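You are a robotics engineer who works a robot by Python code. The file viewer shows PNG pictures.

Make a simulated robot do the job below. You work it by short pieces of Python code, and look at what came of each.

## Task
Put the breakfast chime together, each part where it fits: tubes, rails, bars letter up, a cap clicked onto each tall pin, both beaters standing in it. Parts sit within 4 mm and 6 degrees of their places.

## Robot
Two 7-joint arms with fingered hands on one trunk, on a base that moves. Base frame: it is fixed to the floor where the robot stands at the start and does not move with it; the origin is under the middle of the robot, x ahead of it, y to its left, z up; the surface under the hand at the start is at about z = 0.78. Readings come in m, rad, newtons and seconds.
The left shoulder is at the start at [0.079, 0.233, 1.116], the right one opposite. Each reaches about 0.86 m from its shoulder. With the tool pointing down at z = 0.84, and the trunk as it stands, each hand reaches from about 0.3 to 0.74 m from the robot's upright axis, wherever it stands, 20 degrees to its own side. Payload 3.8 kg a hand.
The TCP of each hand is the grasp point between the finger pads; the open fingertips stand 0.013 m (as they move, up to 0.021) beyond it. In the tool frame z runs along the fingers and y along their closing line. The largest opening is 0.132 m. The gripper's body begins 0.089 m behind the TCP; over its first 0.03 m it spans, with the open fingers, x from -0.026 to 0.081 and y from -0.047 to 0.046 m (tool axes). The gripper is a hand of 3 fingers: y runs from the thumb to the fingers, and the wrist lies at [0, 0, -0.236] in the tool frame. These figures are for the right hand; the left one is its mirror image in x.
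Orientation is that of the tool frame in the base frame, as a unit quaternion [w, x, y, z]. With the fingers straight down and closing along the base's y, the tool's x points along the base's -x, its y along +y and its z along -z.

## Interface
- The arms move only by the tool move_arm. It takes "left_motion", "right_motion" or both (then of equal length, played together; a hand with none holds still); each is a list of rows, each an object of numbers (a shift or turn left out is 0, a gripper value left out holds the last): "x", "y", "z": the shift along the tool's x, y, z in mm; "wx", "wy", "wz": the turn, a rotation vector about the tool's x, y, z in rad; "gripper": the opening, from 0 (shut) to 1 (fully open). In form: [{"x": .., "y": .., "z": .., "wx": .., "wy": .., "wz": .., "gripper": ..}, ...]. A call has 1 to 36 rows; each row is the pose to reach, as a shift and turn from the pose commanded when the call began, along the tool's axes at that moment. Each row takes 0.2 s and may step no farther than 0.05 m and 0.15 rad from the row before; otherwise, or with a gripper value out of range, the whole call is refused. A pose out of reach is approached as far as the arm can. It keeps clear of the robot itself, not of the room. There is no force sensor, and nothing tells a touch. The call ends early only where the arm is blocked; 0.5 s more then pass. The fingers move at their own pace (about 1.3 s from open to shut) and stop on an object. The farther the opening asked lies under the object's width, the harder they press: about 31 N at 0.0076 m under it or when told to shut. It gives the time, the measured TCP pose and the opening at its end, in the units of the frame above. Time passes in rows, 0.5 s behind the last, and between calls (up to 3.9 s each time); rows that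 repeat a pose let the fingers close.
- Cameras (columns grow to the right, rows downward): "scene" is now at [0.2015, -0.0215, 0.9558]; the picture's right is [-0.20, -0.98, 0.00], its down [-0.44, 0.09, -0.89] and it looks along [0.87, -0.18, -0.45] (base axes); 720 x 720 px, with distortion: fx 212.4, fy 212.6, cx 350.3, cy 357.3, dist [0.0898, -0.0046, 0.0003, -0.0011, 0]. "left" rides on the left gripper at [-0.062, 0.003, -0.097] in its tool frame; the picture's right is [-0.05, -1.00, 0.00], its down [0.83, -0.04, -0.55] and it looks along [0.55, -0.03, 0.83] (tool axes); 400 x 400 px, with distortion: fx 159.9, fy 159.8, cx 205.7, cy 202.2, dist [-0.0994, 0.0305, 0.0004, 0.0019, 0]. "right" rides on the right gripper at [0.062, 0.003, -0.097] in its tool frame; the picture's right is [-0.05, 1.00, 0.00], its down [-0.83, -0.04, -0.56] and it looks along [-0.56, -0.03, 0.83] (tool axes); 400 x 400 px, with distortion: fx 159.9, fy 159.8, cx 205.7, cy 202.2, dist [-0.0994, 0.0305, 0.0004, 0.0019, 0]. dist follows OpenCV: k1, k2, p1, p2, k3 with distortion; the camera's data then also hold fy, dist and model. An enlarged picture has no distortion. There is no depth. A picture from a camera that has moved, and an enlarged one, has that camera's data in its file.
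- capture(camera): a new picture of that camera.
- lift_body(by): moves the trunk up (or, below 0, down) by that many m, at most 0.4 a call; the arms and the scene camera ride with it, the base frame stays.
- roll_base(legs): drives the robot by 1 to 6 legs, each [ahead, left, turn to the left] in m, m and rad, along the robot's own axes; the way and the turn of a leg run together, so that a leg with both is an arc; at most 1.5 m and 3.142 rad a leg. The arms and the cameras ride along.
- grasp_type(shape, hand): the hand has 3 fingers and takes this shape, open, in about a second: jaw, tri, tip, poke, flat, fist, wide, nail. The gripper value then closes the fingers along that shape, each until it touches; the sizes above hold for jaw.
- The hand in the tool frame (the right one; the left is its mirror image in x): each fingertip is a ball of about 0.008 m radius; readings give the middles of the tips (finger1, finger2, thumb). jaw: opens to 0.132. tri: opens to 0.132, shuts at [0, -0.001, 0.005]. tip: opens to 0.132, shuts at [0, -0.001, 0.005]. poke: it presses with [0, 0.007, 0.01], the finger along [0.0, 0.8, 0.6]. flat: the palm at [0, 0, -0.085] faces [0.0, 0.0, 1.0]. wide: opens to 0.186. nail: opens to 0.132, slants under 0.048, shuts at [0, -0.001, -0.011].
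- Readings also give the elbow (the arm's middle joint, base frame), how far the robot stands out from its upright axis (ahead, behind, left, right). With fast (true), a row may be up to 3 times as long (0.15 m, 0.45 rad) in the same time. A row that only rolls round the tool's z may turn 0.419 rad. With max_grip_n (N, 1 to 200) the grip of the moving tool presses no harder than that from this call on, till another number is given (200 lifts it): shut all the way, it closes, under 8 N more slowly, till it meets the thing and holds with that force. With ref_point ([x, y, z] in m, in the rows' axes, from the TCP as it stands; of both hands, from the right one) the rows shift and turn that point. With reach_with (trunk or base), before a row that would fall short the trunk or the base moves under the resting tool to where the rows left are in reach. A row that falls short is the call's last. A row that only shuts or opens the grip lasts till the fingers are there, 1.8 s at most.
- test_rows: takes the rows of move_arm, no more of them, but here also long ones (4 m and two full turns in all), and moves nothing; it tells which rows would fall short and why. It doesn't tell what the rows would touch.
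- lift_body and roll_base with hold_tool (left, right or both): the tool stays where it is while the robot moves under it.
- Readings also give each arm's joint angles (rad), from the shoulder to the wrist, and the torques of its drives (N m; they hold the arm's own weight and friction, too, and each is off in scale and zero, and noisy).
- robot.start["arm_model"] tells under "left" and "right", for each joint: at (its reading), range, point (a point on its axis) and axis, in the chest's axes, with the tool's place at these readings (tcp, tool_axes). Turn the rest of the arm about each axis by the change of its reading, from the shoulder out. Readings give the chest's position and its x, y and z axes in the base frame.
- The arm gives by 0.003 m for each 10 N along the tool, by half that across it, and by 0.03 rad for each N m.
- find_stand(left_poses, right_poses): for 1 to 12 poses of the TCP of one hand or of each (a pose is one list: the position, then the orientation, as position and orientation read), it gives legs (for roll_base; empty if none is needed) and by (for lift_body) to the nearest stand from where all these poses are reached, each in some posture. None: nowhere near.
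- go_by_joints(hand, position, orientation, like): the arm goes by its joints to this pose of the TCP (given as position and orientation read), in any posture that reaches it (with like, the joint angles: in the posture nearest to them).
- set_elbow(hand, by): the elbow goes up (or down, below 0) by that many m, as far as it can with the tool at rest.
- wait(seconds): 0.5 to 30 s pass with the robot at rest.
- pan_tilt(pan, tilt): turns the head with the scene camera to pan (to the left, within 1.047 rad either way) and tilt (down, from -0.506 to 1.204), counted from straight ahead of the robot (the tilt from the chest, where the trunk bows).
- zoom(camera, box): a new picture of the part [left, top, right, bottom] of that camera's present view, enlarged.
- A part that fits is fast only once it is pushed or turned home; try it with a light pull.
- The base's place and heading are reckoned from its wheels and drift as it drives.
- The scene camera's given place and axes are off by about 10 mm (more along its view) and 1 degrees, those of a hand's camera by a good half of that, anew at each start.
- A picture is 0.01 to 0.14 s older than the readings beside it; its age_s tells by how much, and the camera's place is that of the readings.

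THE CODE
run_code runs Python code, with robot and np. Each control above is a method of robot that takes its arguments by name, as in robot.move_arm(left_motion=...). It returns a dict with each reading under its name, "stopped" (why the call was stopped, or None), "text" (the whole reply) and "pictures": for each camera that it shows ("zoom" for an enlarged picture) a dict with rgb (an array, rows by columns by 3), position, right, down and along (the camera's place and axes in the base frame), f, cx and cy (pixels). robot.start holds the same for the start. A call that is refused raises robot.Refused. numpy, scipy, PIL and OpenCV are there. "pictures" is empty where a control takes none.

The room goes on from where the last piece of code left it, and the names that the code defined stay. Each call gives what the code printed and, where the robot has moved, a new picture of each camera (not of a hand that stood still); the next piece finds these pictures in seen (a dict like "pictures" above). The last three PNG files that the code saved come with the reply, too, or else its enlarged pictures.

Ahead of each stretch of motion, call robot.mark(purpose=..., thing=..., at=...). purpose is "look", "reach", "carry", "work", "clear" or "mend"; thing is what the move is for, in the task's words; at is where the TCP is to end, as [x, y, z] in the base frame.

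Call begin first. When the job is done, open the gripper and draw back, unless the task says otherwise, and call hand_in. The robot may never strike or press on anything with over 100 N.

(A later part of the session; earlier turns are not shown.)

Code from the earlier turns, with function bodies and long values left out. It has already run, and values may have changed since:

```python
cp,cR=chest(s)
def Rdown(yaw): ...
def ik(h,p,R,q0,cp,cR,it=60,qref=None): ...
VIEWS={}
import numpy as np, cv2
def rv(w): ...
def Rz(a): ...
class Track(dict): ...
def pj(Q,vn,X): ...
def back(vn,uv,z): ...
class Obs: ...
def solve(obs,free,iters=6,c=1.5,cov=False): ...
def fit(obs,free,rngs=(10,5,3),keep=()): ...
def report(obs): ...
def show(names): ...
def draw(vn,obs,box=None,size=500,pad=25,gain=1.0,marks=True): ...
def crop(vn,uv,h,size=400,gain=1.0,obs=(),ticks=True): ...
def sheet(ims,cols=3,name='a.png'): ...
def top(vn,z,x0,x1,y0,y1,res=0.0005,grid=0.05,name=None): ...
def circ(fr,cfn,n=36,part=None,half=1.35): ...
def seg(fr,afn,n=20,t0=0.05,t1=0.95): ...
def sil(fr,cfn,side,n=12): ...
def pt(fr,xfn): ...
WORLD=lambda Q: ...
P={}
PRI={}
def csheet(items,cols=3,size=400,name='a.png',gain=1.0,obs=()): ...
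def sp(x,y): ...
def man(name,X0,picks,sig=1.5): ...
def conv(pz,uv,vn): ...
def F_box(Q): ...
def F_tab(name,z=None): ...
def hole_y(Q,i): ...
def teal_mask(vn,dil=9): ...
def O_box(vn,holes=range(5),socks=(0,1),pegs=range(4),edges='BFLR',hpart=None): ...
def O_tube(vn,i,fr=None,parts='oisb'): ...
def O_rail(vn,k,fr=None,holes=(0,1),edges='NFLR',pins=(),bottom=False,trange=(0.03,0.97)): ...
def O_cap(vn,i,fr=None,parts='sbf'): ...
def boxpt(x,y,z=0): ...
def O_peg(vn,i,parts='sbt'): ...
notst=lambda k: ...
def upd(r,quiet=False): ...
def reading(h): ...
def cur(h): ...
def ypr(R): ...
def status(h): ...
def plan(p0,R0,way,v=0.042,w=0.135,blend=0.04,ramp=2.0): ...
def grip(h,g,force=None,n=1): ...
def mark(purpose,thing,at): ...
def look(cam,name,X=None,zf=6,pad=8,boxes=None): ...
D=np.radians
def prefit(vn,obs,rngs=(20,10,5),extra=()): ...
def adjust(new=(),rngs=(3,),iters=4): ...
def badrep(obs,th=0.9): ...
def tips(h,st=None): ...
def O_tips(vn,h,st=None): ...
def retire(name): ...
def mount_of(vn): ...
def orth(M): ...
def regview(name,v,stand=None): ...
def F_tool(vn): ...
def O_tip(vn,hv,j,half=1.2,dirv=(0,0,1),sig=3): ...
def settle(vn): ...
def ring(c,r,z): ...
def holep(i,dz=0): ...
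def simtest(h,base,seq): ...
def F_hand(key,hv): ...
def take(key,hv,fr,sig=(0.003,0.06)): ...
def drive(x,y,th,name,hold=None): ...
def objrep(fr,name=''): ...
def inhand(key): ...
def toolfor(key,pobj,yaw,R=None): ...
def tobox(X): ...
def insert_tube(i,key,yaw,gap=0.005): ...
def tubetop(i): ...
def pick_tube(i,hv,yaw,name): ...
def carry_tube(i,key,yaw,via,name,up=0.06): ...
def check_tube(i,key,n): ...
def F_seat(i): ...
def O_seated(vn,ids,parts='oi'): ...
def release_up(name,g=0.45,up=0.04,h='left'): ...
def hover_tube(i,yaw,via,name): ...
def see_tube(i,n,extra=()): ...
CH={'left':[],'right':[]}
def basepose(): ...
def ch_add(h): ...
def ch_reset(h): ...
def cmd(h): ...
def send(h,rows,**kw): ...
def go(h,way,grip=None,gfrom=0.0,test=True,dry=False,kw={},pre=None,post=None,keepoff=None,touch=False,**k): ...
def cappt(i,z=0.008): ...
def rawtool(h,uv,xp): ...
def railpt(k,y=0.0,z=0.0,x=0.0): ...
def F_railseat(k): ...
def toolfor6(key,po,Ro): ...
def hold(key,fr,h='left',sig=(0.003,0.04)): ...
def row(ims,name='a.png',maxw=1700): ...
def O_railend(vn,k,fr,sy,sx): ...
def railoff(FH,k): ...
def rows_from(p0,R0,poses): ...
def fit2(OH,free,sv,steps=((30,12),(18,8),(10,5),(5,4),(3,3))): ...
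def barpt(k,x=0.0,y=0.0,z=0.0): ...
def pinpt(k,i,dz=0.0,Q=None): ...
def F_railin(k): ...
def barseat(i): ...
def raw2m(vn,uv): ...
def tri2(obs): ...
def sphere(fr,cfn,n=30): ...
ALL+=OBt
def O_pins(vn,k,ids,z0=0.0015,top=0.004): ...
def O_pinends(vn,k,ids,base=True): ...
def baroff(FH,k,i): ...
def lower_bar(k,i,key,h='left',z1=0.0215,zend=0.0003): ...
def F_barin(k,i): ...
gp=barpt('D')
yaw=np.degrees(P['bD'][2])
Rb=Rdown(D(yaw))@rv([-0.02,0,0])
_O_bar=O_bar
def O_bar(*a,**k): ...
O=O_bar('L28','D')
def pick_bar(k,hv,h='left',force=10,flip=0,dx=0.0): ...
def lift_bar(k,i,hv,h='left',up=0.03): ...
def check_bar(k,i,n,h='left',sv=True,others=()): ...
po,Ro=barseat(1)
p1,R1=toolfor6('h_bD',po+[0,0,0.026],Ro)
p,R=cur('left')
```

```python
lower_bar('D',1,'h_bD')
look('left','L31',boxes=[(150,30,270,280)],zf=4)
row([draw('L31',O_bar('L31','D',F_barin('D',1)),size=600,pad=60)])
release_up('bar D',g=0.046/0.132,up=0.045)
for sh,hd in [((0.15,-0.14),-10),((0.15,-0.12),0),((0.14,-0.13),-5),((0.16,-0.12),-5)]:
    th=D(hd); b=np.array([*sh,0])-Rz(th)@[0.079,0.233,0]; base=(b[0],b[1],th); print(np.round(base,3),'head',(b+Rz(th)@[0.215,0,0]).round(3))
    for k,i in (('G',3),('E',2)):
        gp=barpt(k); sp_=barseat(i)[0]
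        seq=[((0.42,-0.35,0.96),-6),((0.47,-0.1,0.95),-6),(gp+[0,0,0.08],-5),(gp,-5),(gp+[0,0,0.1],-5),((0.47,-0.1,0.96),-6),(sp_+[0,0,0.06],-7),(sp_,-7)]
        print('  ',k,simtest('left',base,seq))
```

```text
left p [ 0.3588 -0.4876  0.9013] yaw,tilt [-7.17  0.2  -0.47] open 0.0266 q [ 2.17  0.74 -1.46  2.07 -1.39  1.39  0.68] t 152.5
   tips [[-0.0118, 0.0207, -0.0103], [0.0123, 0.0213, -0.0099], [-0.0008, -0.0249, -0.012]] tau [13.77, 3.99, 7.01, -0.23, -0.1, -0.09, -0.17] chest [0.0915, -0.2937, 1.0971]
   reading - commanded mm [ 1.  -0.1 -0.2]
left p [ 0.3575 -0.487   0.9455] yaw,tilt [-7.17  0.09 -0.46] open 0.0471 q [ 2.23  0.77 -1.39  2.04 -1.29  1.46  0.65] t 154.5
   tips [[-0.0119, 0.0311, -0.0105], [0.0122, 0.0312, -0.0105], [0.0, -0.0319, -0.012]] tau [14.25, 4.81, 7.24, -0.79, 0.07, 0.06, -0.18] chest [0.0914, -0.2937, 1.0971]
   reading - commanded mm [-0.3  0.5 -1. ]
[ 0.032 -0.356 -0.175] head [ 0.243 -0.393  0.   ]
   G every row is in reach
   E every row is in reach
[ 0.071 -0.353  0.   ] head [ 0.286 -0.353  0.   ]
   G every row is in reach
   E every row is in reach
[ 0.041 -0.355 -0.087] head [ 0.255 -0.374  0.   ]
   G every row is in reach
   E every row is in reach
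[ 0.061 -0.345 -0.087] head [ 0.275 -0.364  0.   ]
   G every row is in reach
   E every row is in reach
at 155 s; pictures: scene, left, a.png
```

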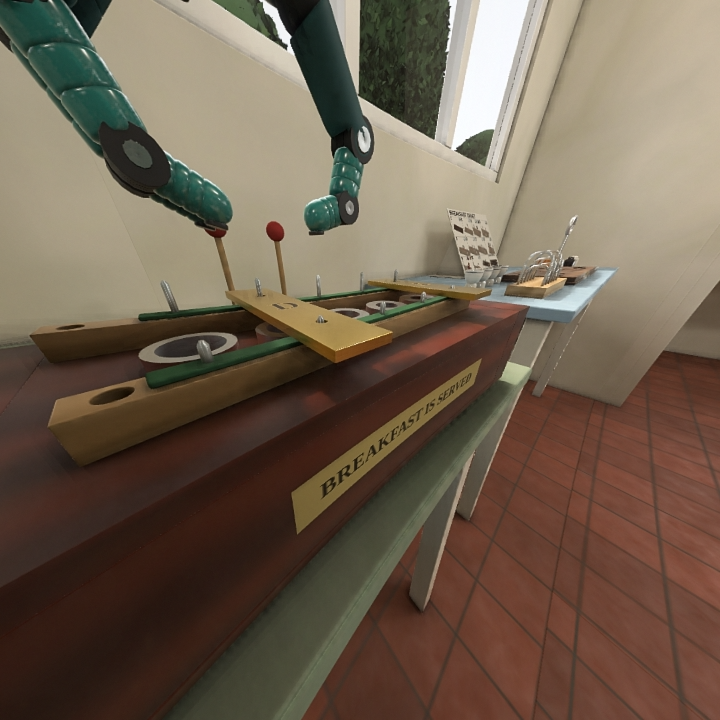

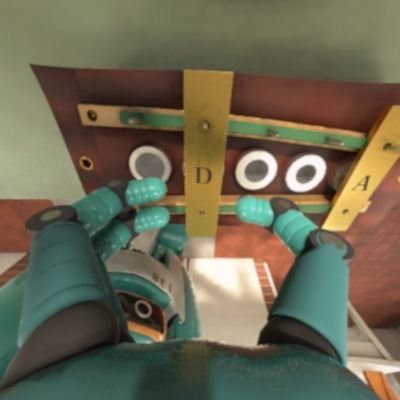

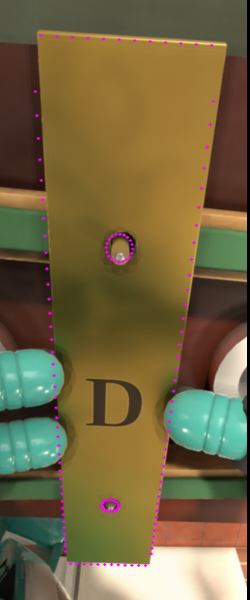

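```python
def chest_at(base):
    A=Rz(base[2]); return A@np.array([0.033,0,1.099])+[base[0],base[1],0],A@cR
def iktest(h,base,seq,q0):
    c1,c2=chest_at(base); q=np.array(q0,float)
    for p,yaw in seq:
        qr=q.copy(); qr[0]=q0[0]; qr[2]=q0[2]
        q,e,el=ik(h,p,Rdown(D(yaw)),q,c1,c2,qref=qr,it=80); print('    ',np.round(p,3),yaw,q.round(2),round(e,4),el.round(2))
for base in [(0.04,-0.385,D(6)),(0.032,-0.39,D(8))]:
    print(base)
    for k,i in (('G',3),('E',2)):
        gp=barpt(k); sp_=barseat(i)[0]
        seq=[((0.42,-0.35,0.96),-6),((0.47,-0.1,0.95),-6),(gp+[0,0,0.08],-5),(gp+[0,0,-0.003],-5),(gp+[0,0,0.1],-5),((0.47,-0.1,0.96),-6),(sp_+[0,0,0.06],-7),(sp_,-7)]
        print('  ',k,simtest('left',base,seq))
    for j in (3,4):
        print('   k0 pin',j,simtest('left',base,[((0.47,-0.1,0.95),20),(cappt(0,0.012),45),((0.47,-0.2,0.96),45),(pinpt('T',j,0.06),45),(pinpt('T',j,0.02),45)]))
    gp=barpt('C'); sp_=barseat(0)[0]
    iktest('right',base,[(gp+[0,0,0.1],-3),(gp,-3),((0.62,-0.76,1.0),10),((0.44,-0.68,1.0),70),((0.40,-0.55,0.97),130),(sp_+[0,0,0.03],173),(sp_,173),(cappt(4,0.012),90),(cappt(3,0.012),90),(pinpt('T',0,0.03),90),(pinpt('T',1,0.03),90)],[1.9,1.0,-1.4,1.2,-1.3,1.3,1.8])
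    print('   mirror test',simtest('left',(base[0],-base[1],-base[2]),[(np.array(p)*[1,-1,1],180-y) for p,y in [(sp_+[0.05,0,0.06],173),(sp_,173),(sp_+[0,0,0.05],173),((0.40,-0.55,0.97),130),((0.44,-0.68,1.0),70),((0.62,-0.76,1.0),10),(gp+[0,0,0.1],-3),(gp,-3)]]))
```

```text
(0.04, -0.385, np.float64(0.10471975511965978))
   G every row is in reach
   E every row is in reach
   k0 pin 3 every row is in reach
   k0 pin 4 every row is in reach
     [ 0.706 -0.693  0.881] -3 [ 1.89  1.16 -1.51  1.03 -1.35  1.46  2.  ] 0.0 [ 0.42 -0.77  1.14]
     [ 0.706 -0.693  0.781] -3 [ 1.7   1.08 -1.47  0.97 -1.41  1.31  1.98] 0.0 [ 0.43 -0.77  1.09]
     [ 0.62 -0.76  1.  ] 10 [ 1.99  1.53 -1.39  1.38 -1.33  1.7   1.82] 0.0 [ 0.34 -0.85  1.19]
     [ 0.44 -0.68  1.  ] 70 [ 2.01  1.86 -1.27  2.22 -1.17  1.64  1.29] 0.0 [ 0.24 -0.9   1.2 ]
     [ 0.4  -0.55  0.97] 130 [ 2.03  1.49 -1.23  2.4  -1.2   1.55  0.79] 0.0 [ 0.35 -0.84  1.2 ]
     [ 0.364 -0.433  0.93 ] 173 [ 2.06  1.01 -1.28  2.37 -1.34  1.49  0.47] 0.0 [ 0.44 -0.72  1.18]
     [ 0.364 -0.433  0.9  ] 173 [ 1.99  0.99 -1.32  2.39 -1.44  1.47  0.49] 0.0 [ 0.44 -0.72  1.16]
     [ 0.667 -0.583  0.793] 90 [ 1.75  1.04 -1.46  1.29 -1.49  1.33  0.73] 0.0 [ 0.43 -0.76  1.1 ]
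     [ 0.704 -0.391  0.793] 90 [ 1.88  0.44 -1.45  0.65 -1.48  1.41  0.71] 0.0 [ 0.46 -0.56  1.08]
     [ 0.411 -0.438  0.93 ] 90 [ 2.06  1.06 -1.33  2.24 -1.35  1.49  1.74] 0.0 [ 0.43 -0.74  1.18]
     [ 0.402 -0.494  0.93 ] 90 [ 1.99  1.26 -1.28  2.37 -1.34  1.5   1.66] 0.0 [ 0.4  -0.79  1.18]
   mirror test every row is in reach
(0.032, -0.39, np.float64(0.13962634015954636))
   G every row is in reach
   E every row is in reach
   k0 pin 3 every row is in reach
   k0 pin 4 every row is in reach
     [ 0.706 -0.693  0.881] -3 [ 1.88  1.19 -1.51  1.03 -1.35  1.46  2.  ] 0.0 [ 0.42 -0.78  1.14]
     [ 0.706 -0.693  0.781] -3 [ 1.69  1.11 -1.47  0.97 -1.4   1.31  1.99] 0.0 [ 0.43 -0.77  1.09]
     [ 0.62 -0.76  1.  ] 10 [ 1.99  1.56 -1.39  1.38 -1.33  1.7   1.82] 0.0 [ 0.34 -0.85  1.19]
     [ 0.44 -0.68  1.  ] 70 [ 2.01  1.89 -1.28  2.22 -1.17  1.64  1.29] 0.0 [ 0.24 -0.9   1.2 ]
     [ 0.4  -0.55  0.97] 130 [ 2.03  1.52 -1.23  2.4  -1.2   1.55  0.79] 0.0 [ 0.35 -0.84  1.2 ]
     [ 0.364 -0.433  0.93 ] 173 [ 2.05  1.04 -1.29  2.37 -1.34  1.49  0.47] 0.0 [ 0.44 -0.72  1.18]
     [ 0.364 -0.433  0.9  ] 173 [ 1.99  1.02 -1.33  2.38 -1.44  1.47  0.49] 0.0 [ 0.44 -0.72  1.16]
     [ 0.667 -0.583  0.793] 90 [ 1.74  1.07 -1.46  1.29 -1.48  1.32  0.74] 0.0 [ 0.43 -0.76  1.1 ]
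     [ 0.704 -0.391  0.793] 90 [ 1.87  0.46 -1.45  0.64 -1.48  1.4   0.71] 0.0 [ 0.46 -0.56  1.08]
     [ 0.411 -0.438  0.93 ] 90 [ 2.05  1.09 -1.34  2.24 -1.35  1.48  1.74] 0.0 [ 0.43 -0.74  1.18]
     [ 0.402 -0.494  0.93 ] 90 [ 1.99  1.29 -1.29  2.37 -1.34  1.49  1.67] 0.0 [ 0.4  -0.79  1.18]
   mirror test every row is in reach
at 155 s; pictures: scene
```

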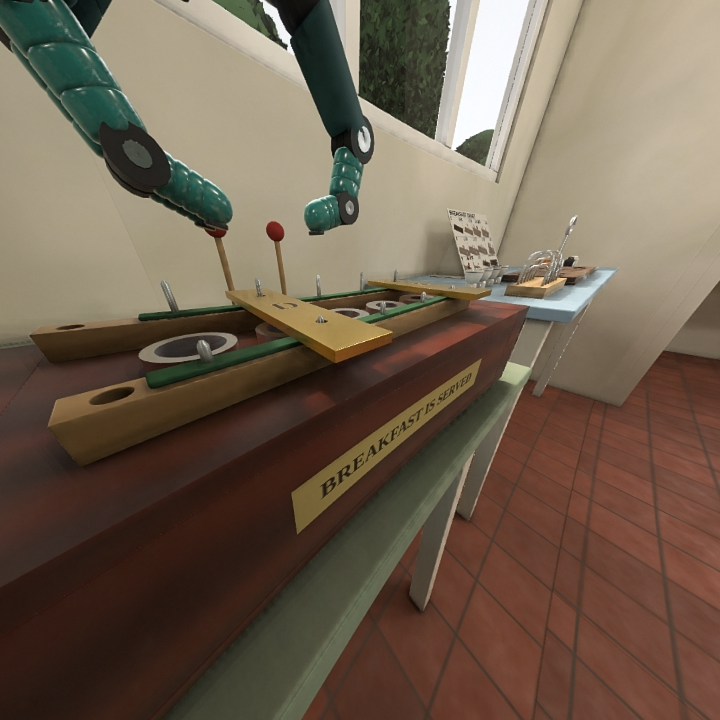

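```python
_drive=drive
def drive(*a,**k):
    r=_drive(*a,**k)
    for h in CH:
        if k.get('hold')==h: ch_reset(h)
        else: ch_add(h)
    return r
mark('reach','bar E',barpt('E'))
drive(0.034,-0.389,D(7.5),'B')
r=upd(robot.pan_tilt(pan=-0.75,tilt=0.471)); status('left'); status('right')
look('left','L32',boxes=[(60,40,400,240)],zf=4.5)
look('scene','S32',boxes=[(20,260,560,470)],zf=4)
OL=O_rail('L32','T',F_railin('T'),holes=(0,),edges='L')+O_box('L32',holes=(),socks=(0,),pegs=(),edges='BL')+O_pins('L32','T',(0,))
OS=O_pins('S32','T',(0,1,2,3),z0=0.007)+O_pins('S32','S',(0,2,3),top=0.003)+O_rail('S32','S',F_railin('S'),holes=(0,),edges='',bottom=True,trange=(0.03,0.2))+O_box('S32',holes=(),socks=(),pegs=(),edges='F')
row([draw('L32',OL,size=700,pad=100),draw('S32',OS,size=1000,pad=100)])
```

```text
leg [-0.003 -0.117] 0.743
odometry [0.0341, -0.3837, 0.132] t 157.0
left p [ 0.392  -0.3401  0.9468] yaw,tilt [35.32  0.36 -0.37] open 0.0471 q [ 2.23  0.77 -1.39  2.04 -1.29  1.46  0.65] t 158.3
   tips [[-0.0119, 0.0311, -0.0105], [0.0122, 0.0312, -0.0105], [0.0, -0.0319, -0.012]] tau [13.59, 4.39, 6.92, -0.71, -0.02, -0.03, -0.2] chest [0.0665, -0.3775, 1.0972]
right p [ 0.4796 -0.8264  1.0917] yaw,tilt [7.51 0.11 0.01] open 0.1318 q [ 0.39  1.87  0.54  1.58 -1.25  2.03  1.85] t 158.3
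   tips [[0.0113, 0.0742, 0.0044], [-0.0126, 0.0736, 0.0059], [-0.0002, -0.0749, 0.004]] tau [4.83, 9.35, 6.46, -1.24, -0.32, 0.07, -0.07] chest [0.0665, -0.3775, 1.0972]
at 158 s; pictures: scene, right, left, a.png
```

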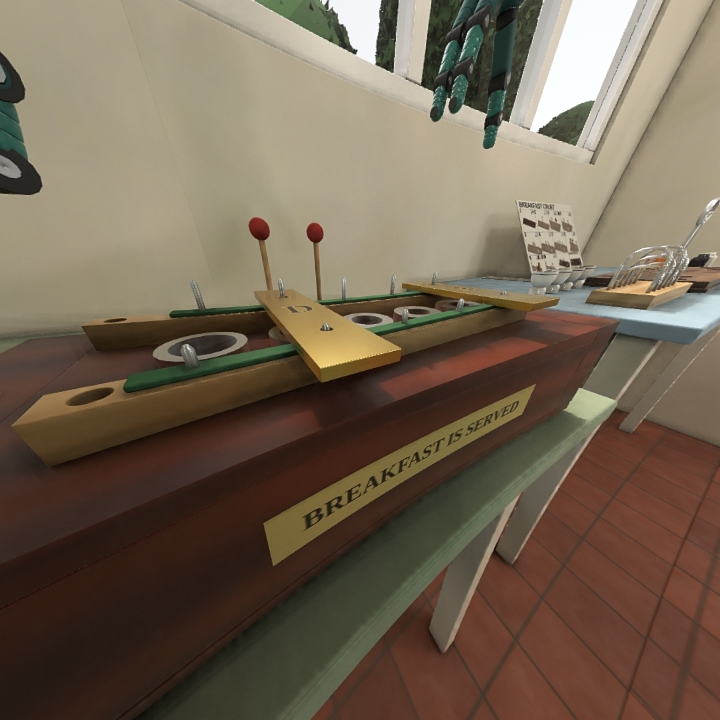

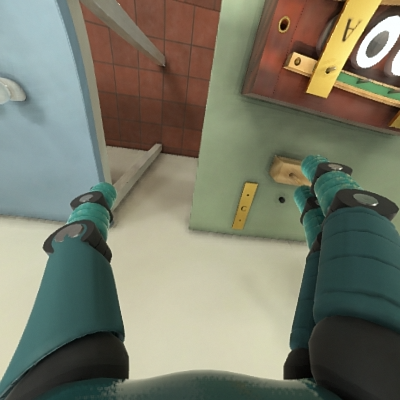

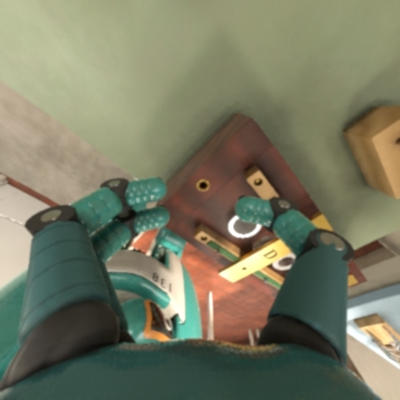

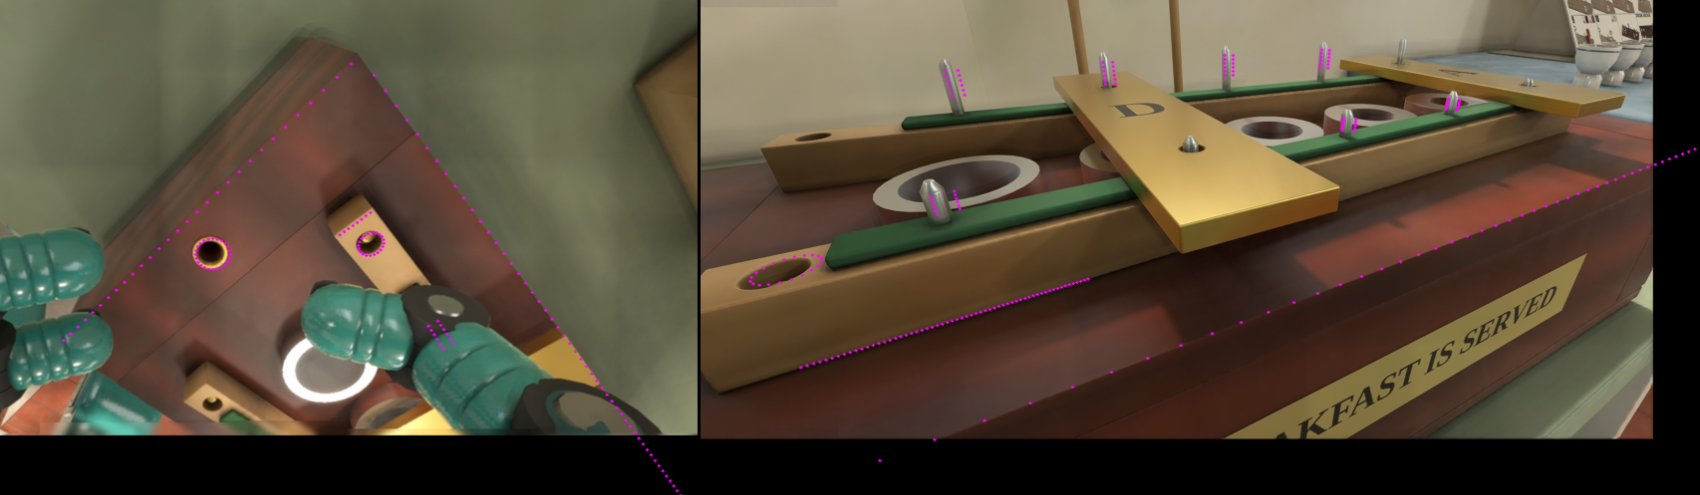

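```python
look('right','R32',boxes=[(215,0,400,240)],zf=5)
OL=[o for o in OL if not o.tag.startswith('pin')]+O_rail('L32','S',F_railin('S'),holes=(0,),edges='L')
ORr=O_box('R32',holes=(),socks=(1,),pegs=(),edges='BR')+O_rail('R32','T',F_railin('T'),holes=(1,),edges='R')+O_bar('R32','C')+O_cap('R32',4,parts='sb')
fit(OL,['st_B'],(14,7,4)); prefit('S32',OS,(16,8,4)); prefit('R32',ORr,(12,6,3)); print(P['v_S32'],P['v_R32'])
OA=O_bar('R32','A',F_barin('A',4),holes=(0,),edges='FLR')+O_bar('S32','A',F_barin('A',4),holes=(),edges='L',bottom='L')+O_bar('S32','D',F_barin('D',1),holes=(),edges='NL',bottom='N')+O_bar('L31','D',F_barin('D',1))[:0]
adjust(OL+OS+ORr); fit(OA,['binA','binD'],(8,4,3)); adjust(OA); badrep(OL+OS+ORr+OA); show(['st_B','v_L32','v_S32','v_R32','c_right','c_scene','bC','k4','binA','binD'])
gp=barpt('E'); yaw=np.degrees(P['bE'][2]); Rb=Rdown(D(yaw))@rv([-0.02,0,0]); mark('reach','bar E',gp)
go('left',[((0.42,-0.2,0.94),Rdown(D(20))),(gp+[0,-0.03,0.10],Rb),(gp+[0,0,0.04],Rb,0.025)],blend=0.08)
look('left','L33',boxes=[(0,30,300,275)],zf=5)
O=O_bar('L33','E'); prefit('L33',O,(20,10,4)); print(P['v_L33']); adjust(O); badrep(O); show(['bE','v_L33','bdE','zrack'])
row([draw('L33',O+O_bar('L33','G'),[0,0,VIEWS['L33']['rgb'].shape[1],VIEWS['L33']['rgb'].shape[0]],size=900)])
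```

```text
[ 0.     -0.0003  0.     -0.0025  0.0014 -0.0005] [ 0.0005 -0.0012 -0.0001 -0.0004 -0.002   0.0002]
S32 pinT1 6 mean -1.11 mad 1.19
S32 pinT2 6 mean -1.01 mad 1.01
S32 pinT3 6 mean -1.17 mad 1.17
R32 sock1 24 mean 0.19 mad 0.99
st_B [-0.0007 -0.0035 -0.0016] +- [0.0004 0.0005 0.0009]
v_L32 [ 0.0001 -0.0002  0.0003 -0.0001  0.     -0.0008] +- [0.0004 0.0003 0.0003 0.001  0.001  0.0009]
v_S32 [-0.     -0.0001  0.0001 -0.0001  0.0005 -0.0005] +- [0.0004 0.0003 0.0004 0.0013 0.001  0.0009]
v_R32 [ 0.0001 -0.0003  0.0001  0.0003 -0.0004 -0.0001] +- [0.0004 0.0004 0.0003 0.0009 0.0009 0.0009]
c_right [-0.      0.0063  0.008   0.0007 -0.0034  0.011 ] +- [0.0003 0.0003 0.0004 0.001  0.001  0.001 ]
c_scene [-0.0056  0.0061  0.0067  0.0081  0.0113 -0.0022] +- [0.0003 0.0004 0.0003 0.0006 0.0006 0.0005]
bC [ 0.7065 -0.6931  3.0812] +- [0.0005 0.0004 0.0022]
k4 [ 0.6673 -0.5831] +- [0.0004 0.0004]
binA [ 0.0003  0.0004 -0.0001  0.0018 -0.0003 -0.0026] +- [0.0004 0.0004 0.0004 0.0064 0.002  0.0023]
binD [ 0.0021 -0.0004 -0.      0.009  -0.0191  0.0073] +- [0.0007 0.0009 0.0014 0.0059 0.0129 0.0081]
left p [0.4406 0.0806 0.831 ] yaw,tilt [-5.25  1.25 -0.17] open 0.0471 q [ 1.7   1.67 -1.48  1.85 -1.46  1.26 -1.23] t 161.7
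   tips [[-0.0119, 0.0311, -0.0105], [0.0122, 0.0312, -0.0105], [0.0, -0.0319, -0.012]] tau [9.31, 6.16, 7.04, 0.22, -0.13, -0.13, -0.14] chest [0.0659, -0.3792, 1.094]
   reading - commanded mm [ 1.9  2.1 -1.6]
[ 0.0012  0.0007  0.     -0.0014 -0.0016 -0.0009]
bE [ 0.4386  0.0786 -0.0919] +- [0.0002 0.0002 0.0008]
v_L33 [ 0.0005  0.0005 -0.0002 -0.0006  0.0001  0.0003] +- [0.0003 0.0003 0.0002 0.0009 0.001  0.0009]
bdE [0.0774 0.0428] +- [0.0001 0.    ]
zrack [0.0118] +- [0.0001]
at 162 s; pictures: scene, left, a.png
```

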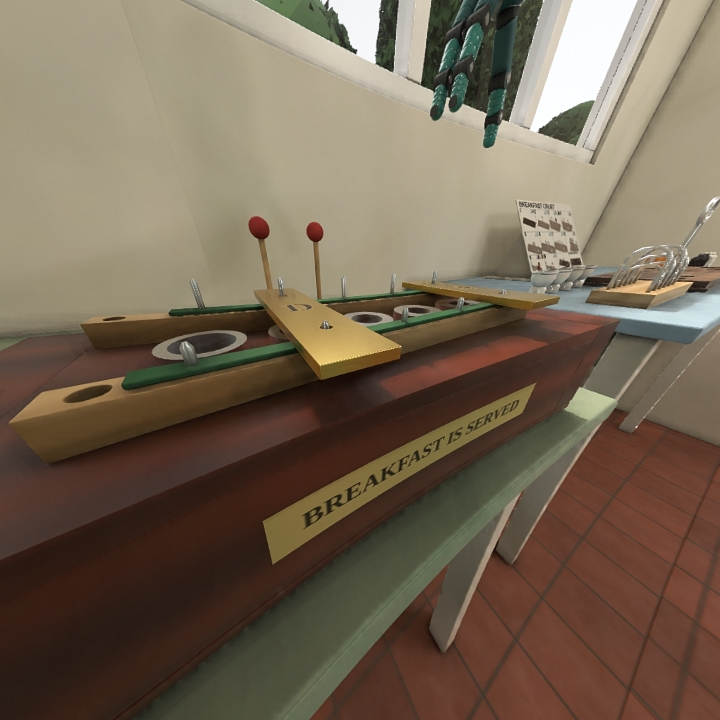

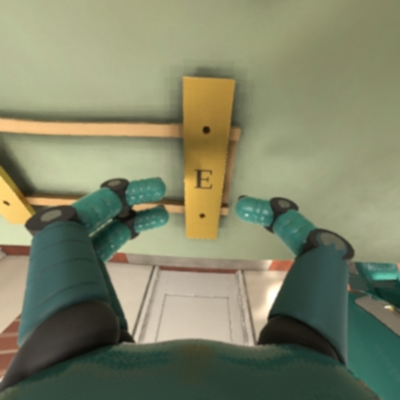

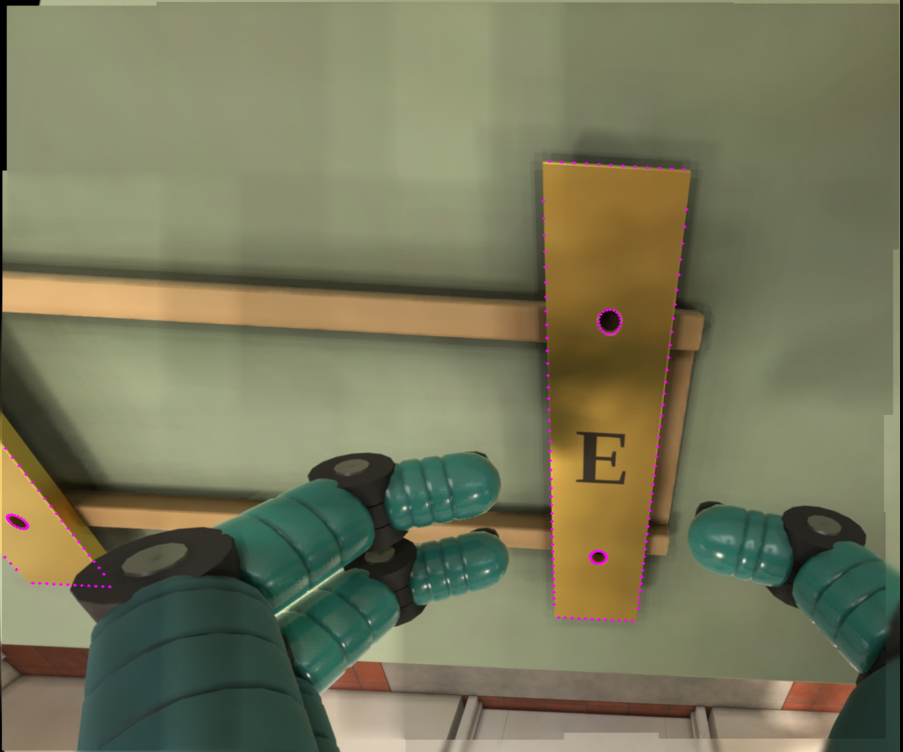

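```python
ch_reset('left')
pick_bar('E','L33'); lift_bar('E',2,'L34')
```

```text
left p [0.4396 0.0796 0.7919] yaw,tilt [-5.23  1.26 -0.06] open 0.0471 q [ 1.62  1.63 -1.5   1.84 -1.51  1.18 -1.22] t 163.4
   tips [[-0.0119, 0.0311, -0.0105], [0.0122, 0.0312, -0.0105], [0.0, -0.0319, -0.012]] tau [9.35, 7.03, 6.92, 0.24, -0.09, -0.13, -0.15] chest [0.066, -0.3792, 1.094]
   reading - commanded mm [ 0.5 -0.8  1.8]
left p [0.4396 0.0798 0.7916] yaw,tilt [-5.23  1.25 -0.17] open 0.0294 q [ 1.62  1.63 -1.5   1.84 -1.51  1.18 -1.22] t 164.8
   tips [[-0.0113, 0.0214, -0.011], [0.0117, 0.0212, -0.0113], [0.0003, -0.0257, -0.0118]] tau [8.98, 6.75, 6.28, 0.39, 0.09, 0.0, -0.22] chest [0.0658, -0.3794, 1.094]
left p [0.4378 0.079  0.8234] yaw,tilt [-5.23  1.26 -0.06] open 0.026 q [ 1.68  1.66 -1.5   1.85 -1.48  1.23 -1.23] t 166.5
   tips [[-0.0111, 0.0213, -0.0106], [0.0123, 0.0212, -0.0099], [0.0006, -0.026, -0.0107]] tau [9.4, 6.94, 7.5, 0.26, -0.04, -0.17, -0.18] chest [0.0656, -0.3773, 1.0981]
   reading - commanded mm [-0.9 -0.4  0.9]
L34 bE edgeF 12 mean 0.29 mad 1.20
h_bE [ 0.0002 -0.0017  0.0021 -0.014   0.0145 -0.0033] +- [0.     0.     0.0001 0.0062 0.0012 0.0006]
 at [0.4372 0.0772 0.8208] tilt deg [ 0.74 -0.87] yaw -5.11
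at 166 s; pictures: scene, left, a.png
```

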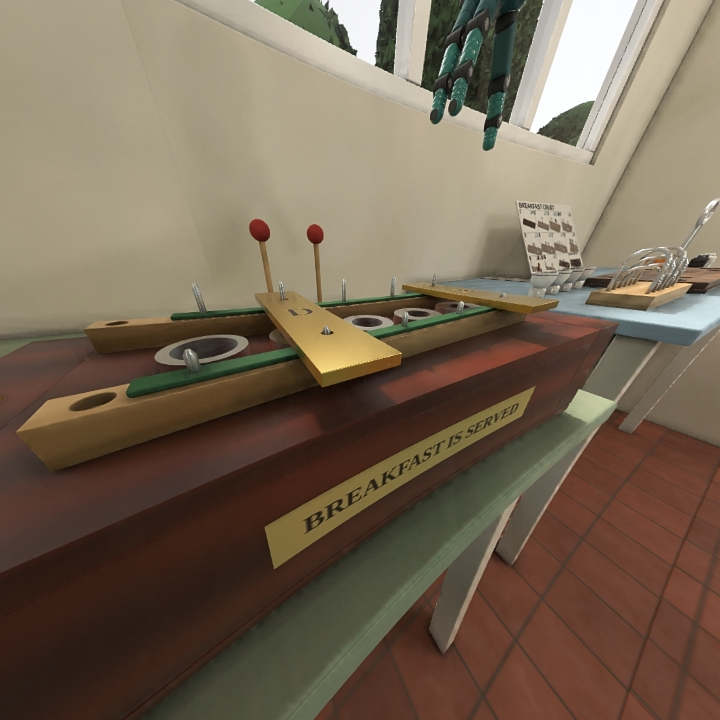

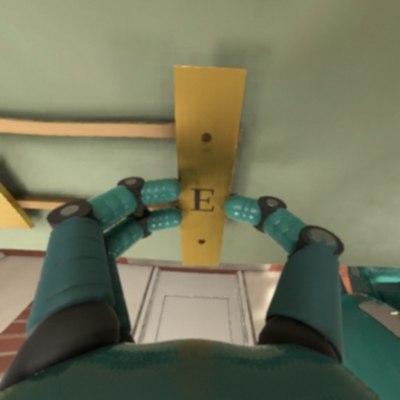

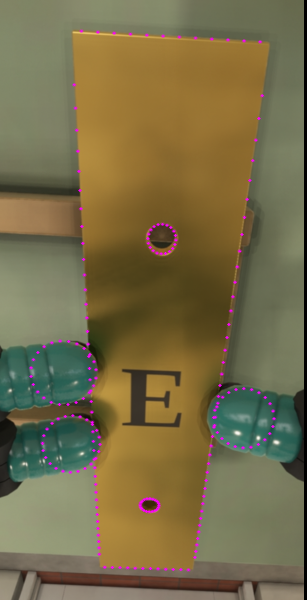

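```python
po,Ro=barseat(2); p1,R1=toolfor6('h_bE',po+[0,0,0.026],Ro); p,R=cur('left')
go('left',[((0.435,0.03,0.90),R),((0.41,-0.28,0.96),R1),(p1+[0.012,0.02,0.03],R1),(p1,R1,0.018)],blend=0.07,v=0.036)
e=check_bar('E',2,35,others=[('D',1),('A',4)])
```

```text
left p [ 0.3495 -0.5421  0.9281] yaw,tilt [-7.07  0.17 -0.93] open 0.026 q [ 2.36  0.15 -1.38  1.57 -1.3   1.45  0.08] t 171.3
   tips [[-0.0111, 0.0213, -0.0106], [0.0123, 0.0212, -0.0099], [0.0006, -0.026, -0.0107]] tau [13.03, 7.45, 7.5, -0.52, -0.13, -0.12, -0.15] chest [0.0672, -0.3777, 1.0939]
   reading - commanded mm [-0.2 -0.  -0.1]
L35 pinT4 5 mean -0.44 mad 2.09
L35 bD edgeF none
L35 bA hole0 16 mean 1.14 mad 1.14
S35 pinT3 5 mean -1.62 mad 1.62
S35 pintopT3 none
S35 bE botN 7 mean -1.02 mad 1.02
v_L35 [-0.0003 -0.0001 -0.0002  0.0007 -0.0019 -0.0003] +- [0.0003 0.0003 0.0002 0.0009 0.0008 0.0006]
h_bE [-0.0002 -0.0016  0.0018 -0.02    0.0101 -0.0015] +- [0.0001 0.0001 0.0004 0.0025 0.0013 0.0008]
holes off mm tall [-0.42  0.08 27.12] short [-1.14  0.62 26.38] roll 0.21
at 171 s; pictures: scene, left, a.png
```

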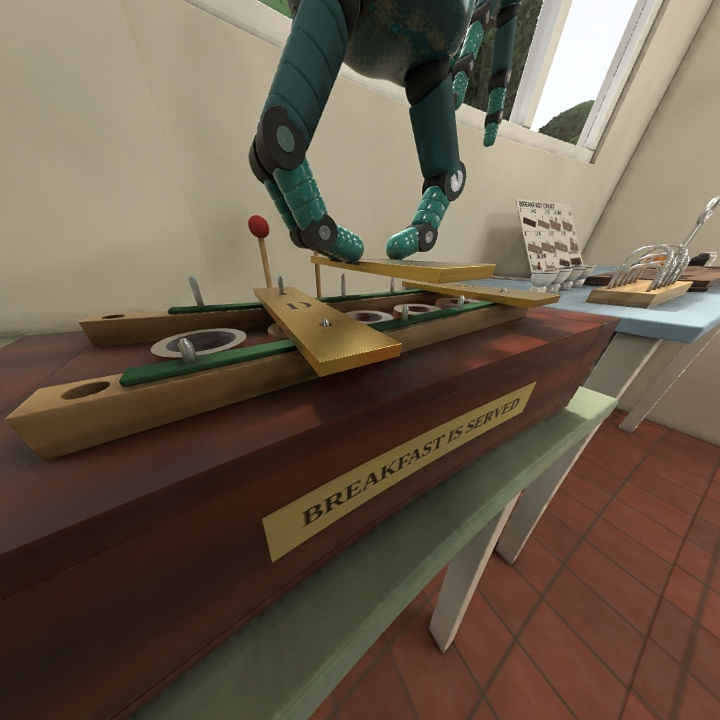

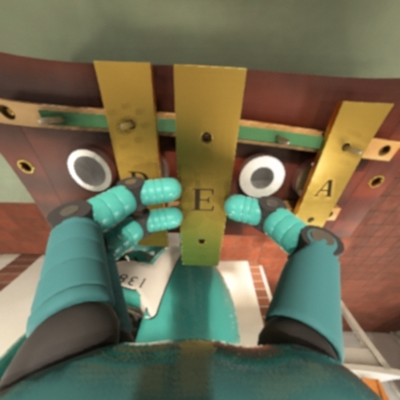

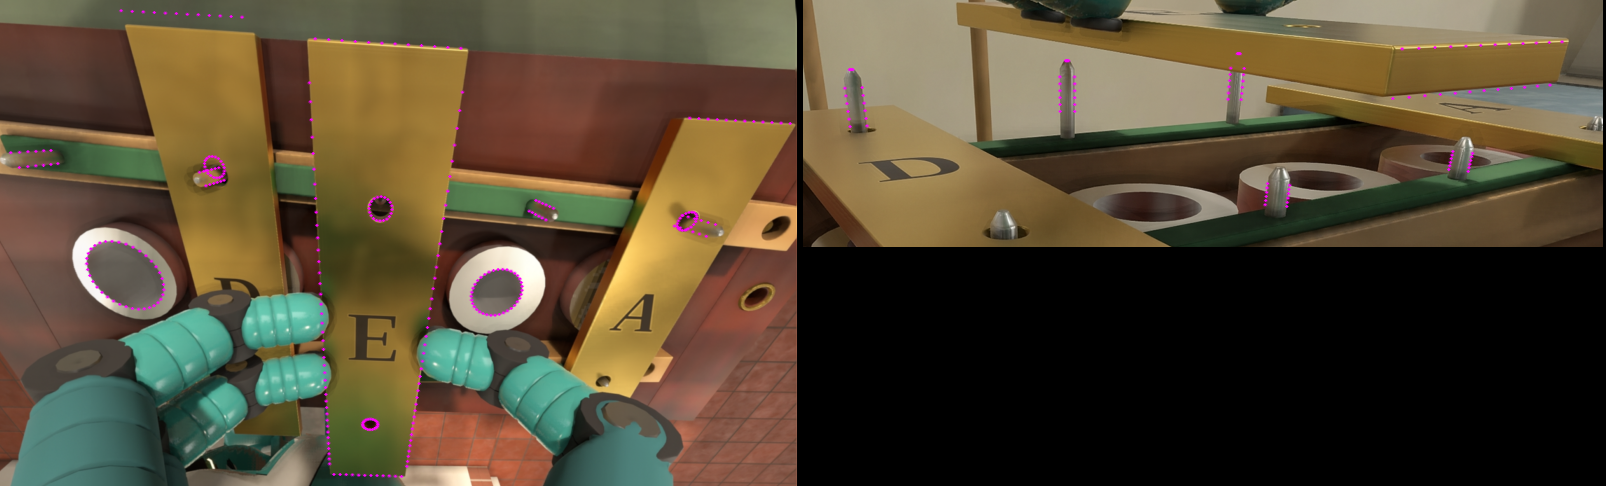

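```python
def uses(o,name):
    T=Track(P); o.uv(T); return name in T.used
Od=[o for o in ALL if uses(o,'binD')]; ALL[:]=[o for o in ALL if o not in Od]
for k in 'CDEGA':
    PRI['bin'+k]=(np.zeros(6),np.array([0.0008,0.0008,0.0003,0.004,0.003,0.012]))
P['binD'][:]=0
fit(Od,['binD'],(14,7,3)); adjust(Od); show(['binD']); baroff(F_hand('h_bE','L35'),'E',2); settle('L35')
lower_bar('E',2,'h_bE')
look('left','L36',boxes=[(150,30,270,280)],zf=4)
a=draw('L36',O_bar('L36','E',F_barin('E',2)),size=600,pad=60)
row([a])
```

```text
binD [-0.0004 -0.0005  0.      0.0008  0.0009 -0.0047] +- [0.0003 0.0003 0.0002 0.0024 0.0014 0.0013]
holes off mm tall [-0.42  0.09 27.21] short [-1.12  0.61 26.44] roll 0.22
left p [ 0.3513 -0.5434  0.903 ] yaw,tilt [-6.62 -0.04 -0.69] open 0.026 q [ 2.32  0.14 -1.41  1.58 -1.34  1.41  0.09] t 173.4
   tips [[-0.0111, 0.0213, -0.0106], [0.0123, 0.0212, -0.0099], [0.0006, -0.026, -0.0107]] tau [12.82, 6.28, 7.17, -0.59, -0.13, -0.14, -0.19] chest [0.0672, -0.3777, 1.0939]
   reading - commanded mm [ 0.6 -1.1  1.3]
at 173 s; pictures: scene, left, a.png
```

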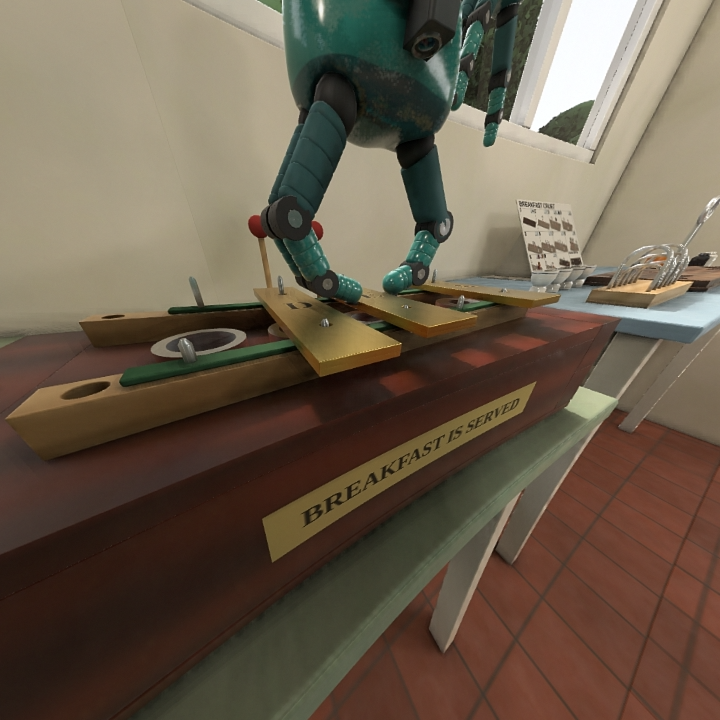

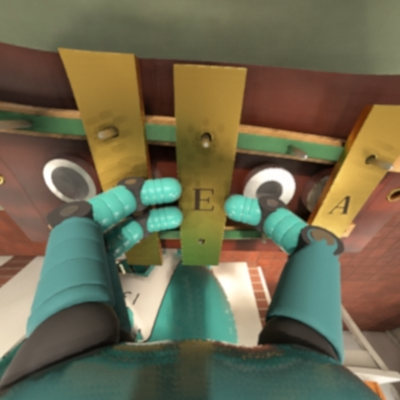

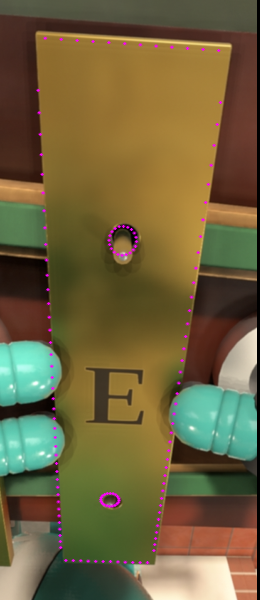

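```python
release_up('bar E',g=0.039/0.132,up=0.045)
gp=barpt('G'); yaw=np.degrees(P['bG'][2]); Rb=Rdown(D(yaw))@rv([-0.02,0,0]); mark('reach','bar G',gp)
go('left',[((0.42,-0.3,0.955),Rb),(gp+[0,-0.05,0.10],Rb),(gp+[0,0,0.04],Rb,0.025)],blend=0.08,grip=0.046/0.132)
look('left','L37',boxes=[(130,30,290,275)],zf=5)
O=O_bar('L37','G'); fit(O,['bG'],(25,12,5)); adjust(O); badrep(O); show(['bG','v_L37','bdG','zrack'])
row([draw('L37',O,size=600,pad=60)])
```

```text
left p [ 0.3507 -0.5431  0.9476] yaw,tilt [-6.62 -0.15 -0.68] open 0.0388 q [ 2.37  0.17 -1.34  1.55 -1.28  1.48  0.07] t 175.7
   tips [[-0.0111, 0.0283, -0.0109], [0.0125, 0.0269, -0.0116], [-0.0004, -0.0295, -0.012]] tau [13.38, 7.28, 7.29, -1.01, 0.03, 0.03, -0.23] chest [0.0672, -0.3777, 1.0939]
   reading - commanded mm [-0.  -0.6  0.5]
left p [0.4598 0.3013 0.8342] yaw,tilt [-5.35  1.02 -0.16] open 0.0477 q [ 1.6   1.54 -1.49  0.93 -1.24  1.33 -2.06] t 181.1
   tips [[-0.0121, 0.0314, -0.0111], [0.0115, 0.0311, -0.0111], [0.0004, -0.0315, -0.012]] tau [10.49, 9.37, 5.51, -0.89, -0.09, -0.18, -0.16] chest [0.0669, -0.3785, 1.0957]
   reading - commanded mm [ 0.2 -0.1  0.7]
bG [ 0.4592  0.3015 -0.0918] +- [0.0003 0.0003 0.0013]
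v_L37 [ 0.0001 -0.0002  0.0001 -0.0001 -0.0001  0.0002] +- [0.0003 0.0003 0.0002 0.001  0.001  0.001 ]
bdG [0.0724 0.04  ] +- [0.0001 0.0001]
zrack [0.0119] +- [0.0001]
at 181 s; pictures: scene, left, a.png
```

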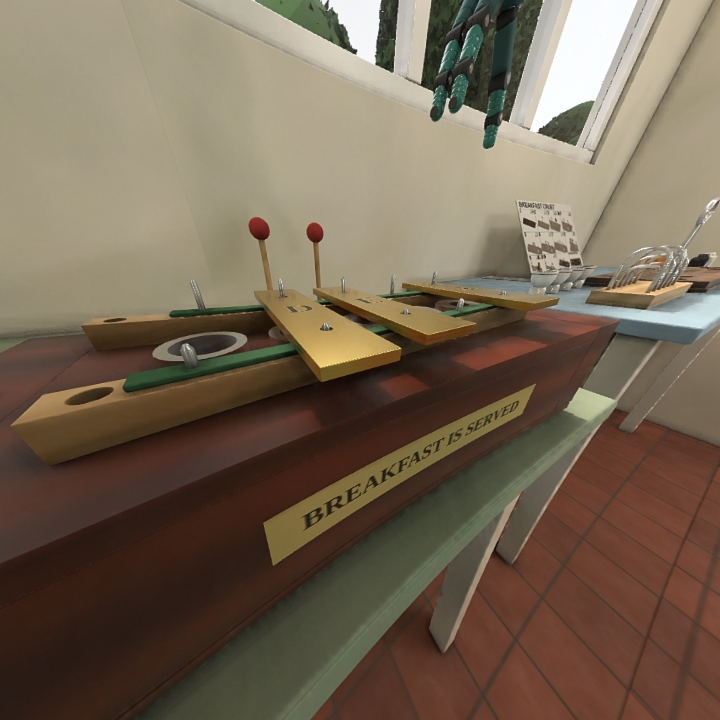

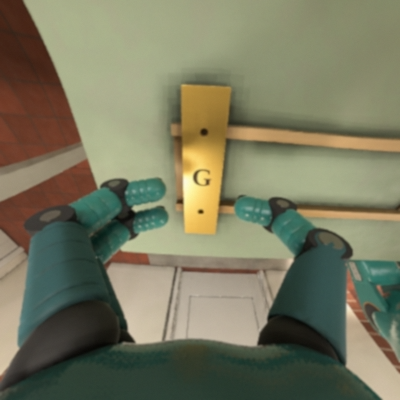

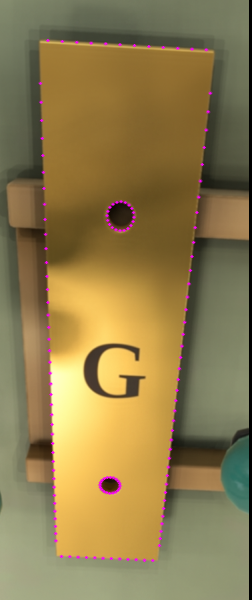

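```python
def pick_bar(k,hv,h='left',force=10,flip=0,dx=0.0,dz=-0.002):
    settle(hv); yaw=P['b'+k][2]+flip; R=Rdown(yaw)@rv([-0.02,0,0]); gp=barpt(k,x=dx,z=dz)+R[:,1]*0.001
    go(h,[(gp+[0,0,0.02],R,0.02),(gp+[0,0,0.005],R,0.008),(gp,R,0.003)],blend=0.005,touch=True)
    grip(h,0.0,force=force); hold('h_b'+k,F_tab('b'+k,'zrack' if k in 'EG' else None),h)
pick_bar('G','L37',dz=-0.003); lift_bar('G',3,'L38')
```

```text
left p [0.4593 0.3032 0.79  ] yaw,tilt [-5.25  1.02 -0.16] open 0.0477 q [ 1.52  1.49 -1.48  0.89 -1.22  1.25 -2.08] t 182.8
   tips [[-0.0121, 0.0314, -0.0111], [0.0115, 0.0311, -0.0111], [0.0004, -0.0315, -0.012]] tau [10.39, 10.05, 5.33, -1.29, -0.02, -0.12, -0.19] chest [0.0669, -0.3784, 1.0957]
   reading - commanded mm [-0.1  0.1  0.8]
left p [0.4595 0.3029 0.7901] yaw,tilt [-5.36  1.02 -0.28] open 0.0308 q [ 1.52  1.49 -1.48  0.89 -1.22  1.25 -2.08] t 184.2
   tips [[-0.012, 0.0211, -0.012], [0.0117, 0.022, -0.0118], [0.0, -0.0259, -0.0126]] tau [10.04, 9.98, 4.75, -0.9, -0.15, -0.07, -0.18] chest [0.0668, -0.3787, 1.0958]
left p [0.4594 0.3031 0.8208] yaw,tilt [-5.25  1.02 -0.16] open 0.0272 q [ 1.57  1.52 -1.47  0.92 -1.24  1.31 -2.07] t 185.8
   tips [[-0.0117, 0.0207, -0.0114], [0.0122, 0.0217, -0.0114], [-0.0001, -0.0257, -0.0115]] tau [11.21, 10.01, 5.82, -1.19, -0.06, -0.02, -0.21] chest [0.067, -0.3784, 1.0957]
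   reading - commanded mm [-0.   0.1  0.4]
L38 bG hole0 19 mean 0.95 mad 1.26
h_bG [-0.0001 -0.0013  0.0011 -0.0106 -0.0011  0.0022] +- [0.     0.     0.0001 0.0057 0.0014 0.0006]
 at [0.459  0.3016 0.8199] tilt deg [-0.05 -0.64] yaw -5.31
at 186 s; pictures: scene, left, a.png
```

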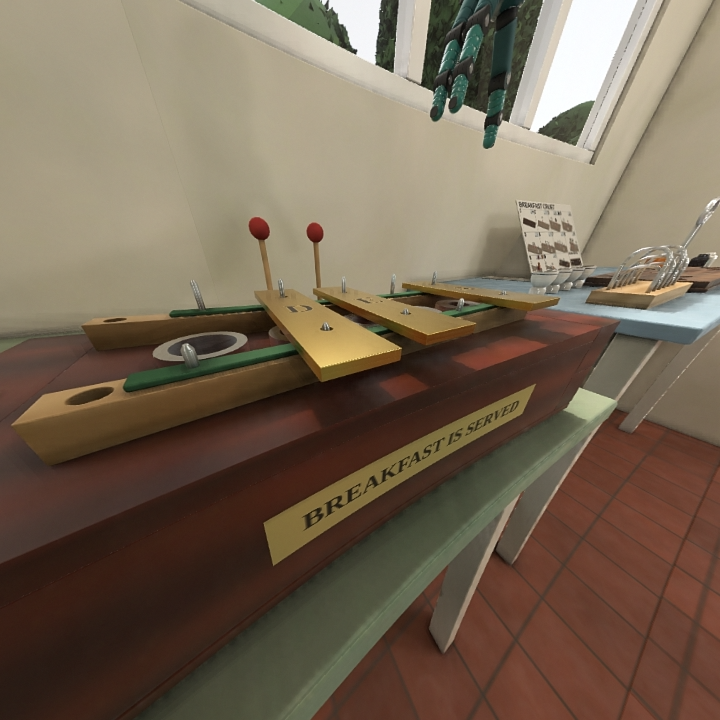

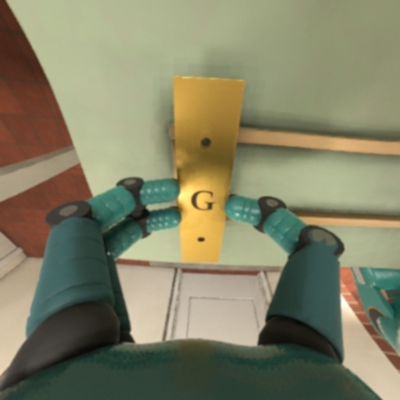

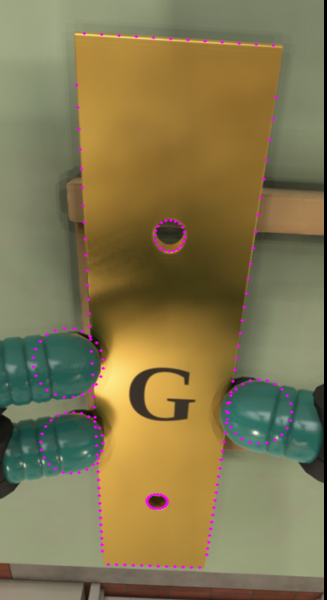

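```python
po,Ro=barseat(3); p1,R1=toolfor6('h_bG',po+[0,0,0.026],Ro); p,R=cur('left')
go('left',[((0.45,0.22,0.89),R),((0.41,-0.28,0.96),R1),(p1+[0.012,0.03,0.03],R1),(p1,R1,0.018)],blend=0.07,v=0.038)
e=check_bar('G',3,39,others=[('E',2),('A',4)])
```

```text
left p [ 0.3438 -0.5984  0.9285] yaw,tilt [-6.74  0.22 -0.13] open 0.0272 q [ 2.37 -0.03 -1.36  1.31 -1.3   1.48  0.01] t 192.0
   tips [[-0.0117, 0.0207, -0.0114], [0.0122, 0.0217, -0.0114], [-0.0001, -0.0257, -0.0115]] tau [12.12, 8.36, 6.9, -0.5, -0.11, -0.14, -0.14] chest [0.0647, -0.3775, 1.0984]
   reading - commanded mm [-0.  -0.1  0.9]
L39 pinT1 1 mean 5.22 mad 5.22
L39 pinT1 2 mean 6.55 mad 6.55
L39 t1 in 13 mean -0.96 mad 0.98
L39 bE hole0 16 mean 0.41 mad 1.00
L39 bE edgeF 12 mean -0.52 mad 1.05
L39 bA hole0 14 mean 1.81 mad 2.06
S39 pintopT2 5 mean 1.73 mad 1.73
S39 pintopT4 5 mean -3.72 mad 3.72
S39 bG botN 9 mean -1.86 mad 1.86
v_L39 [-0.     -0.0002 -0.     -0.0003  0.0002 -0.0009] +- [0.0002 0.0002 0.0002 0.0009 0.0008 0.0006]
h_bG [-0.0008 -0.0013  0.001  -0.0084  0.0004  0.0025] +- [0.0001 0.0001 0.0002 0.0029 0.0014 0.0008]
holes off mm tall [ 0.93  0.14 27.99] short [ 0.25  0.21 27.84] roll -0.23
at 192 s; pictures: scene, left, a.png
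```

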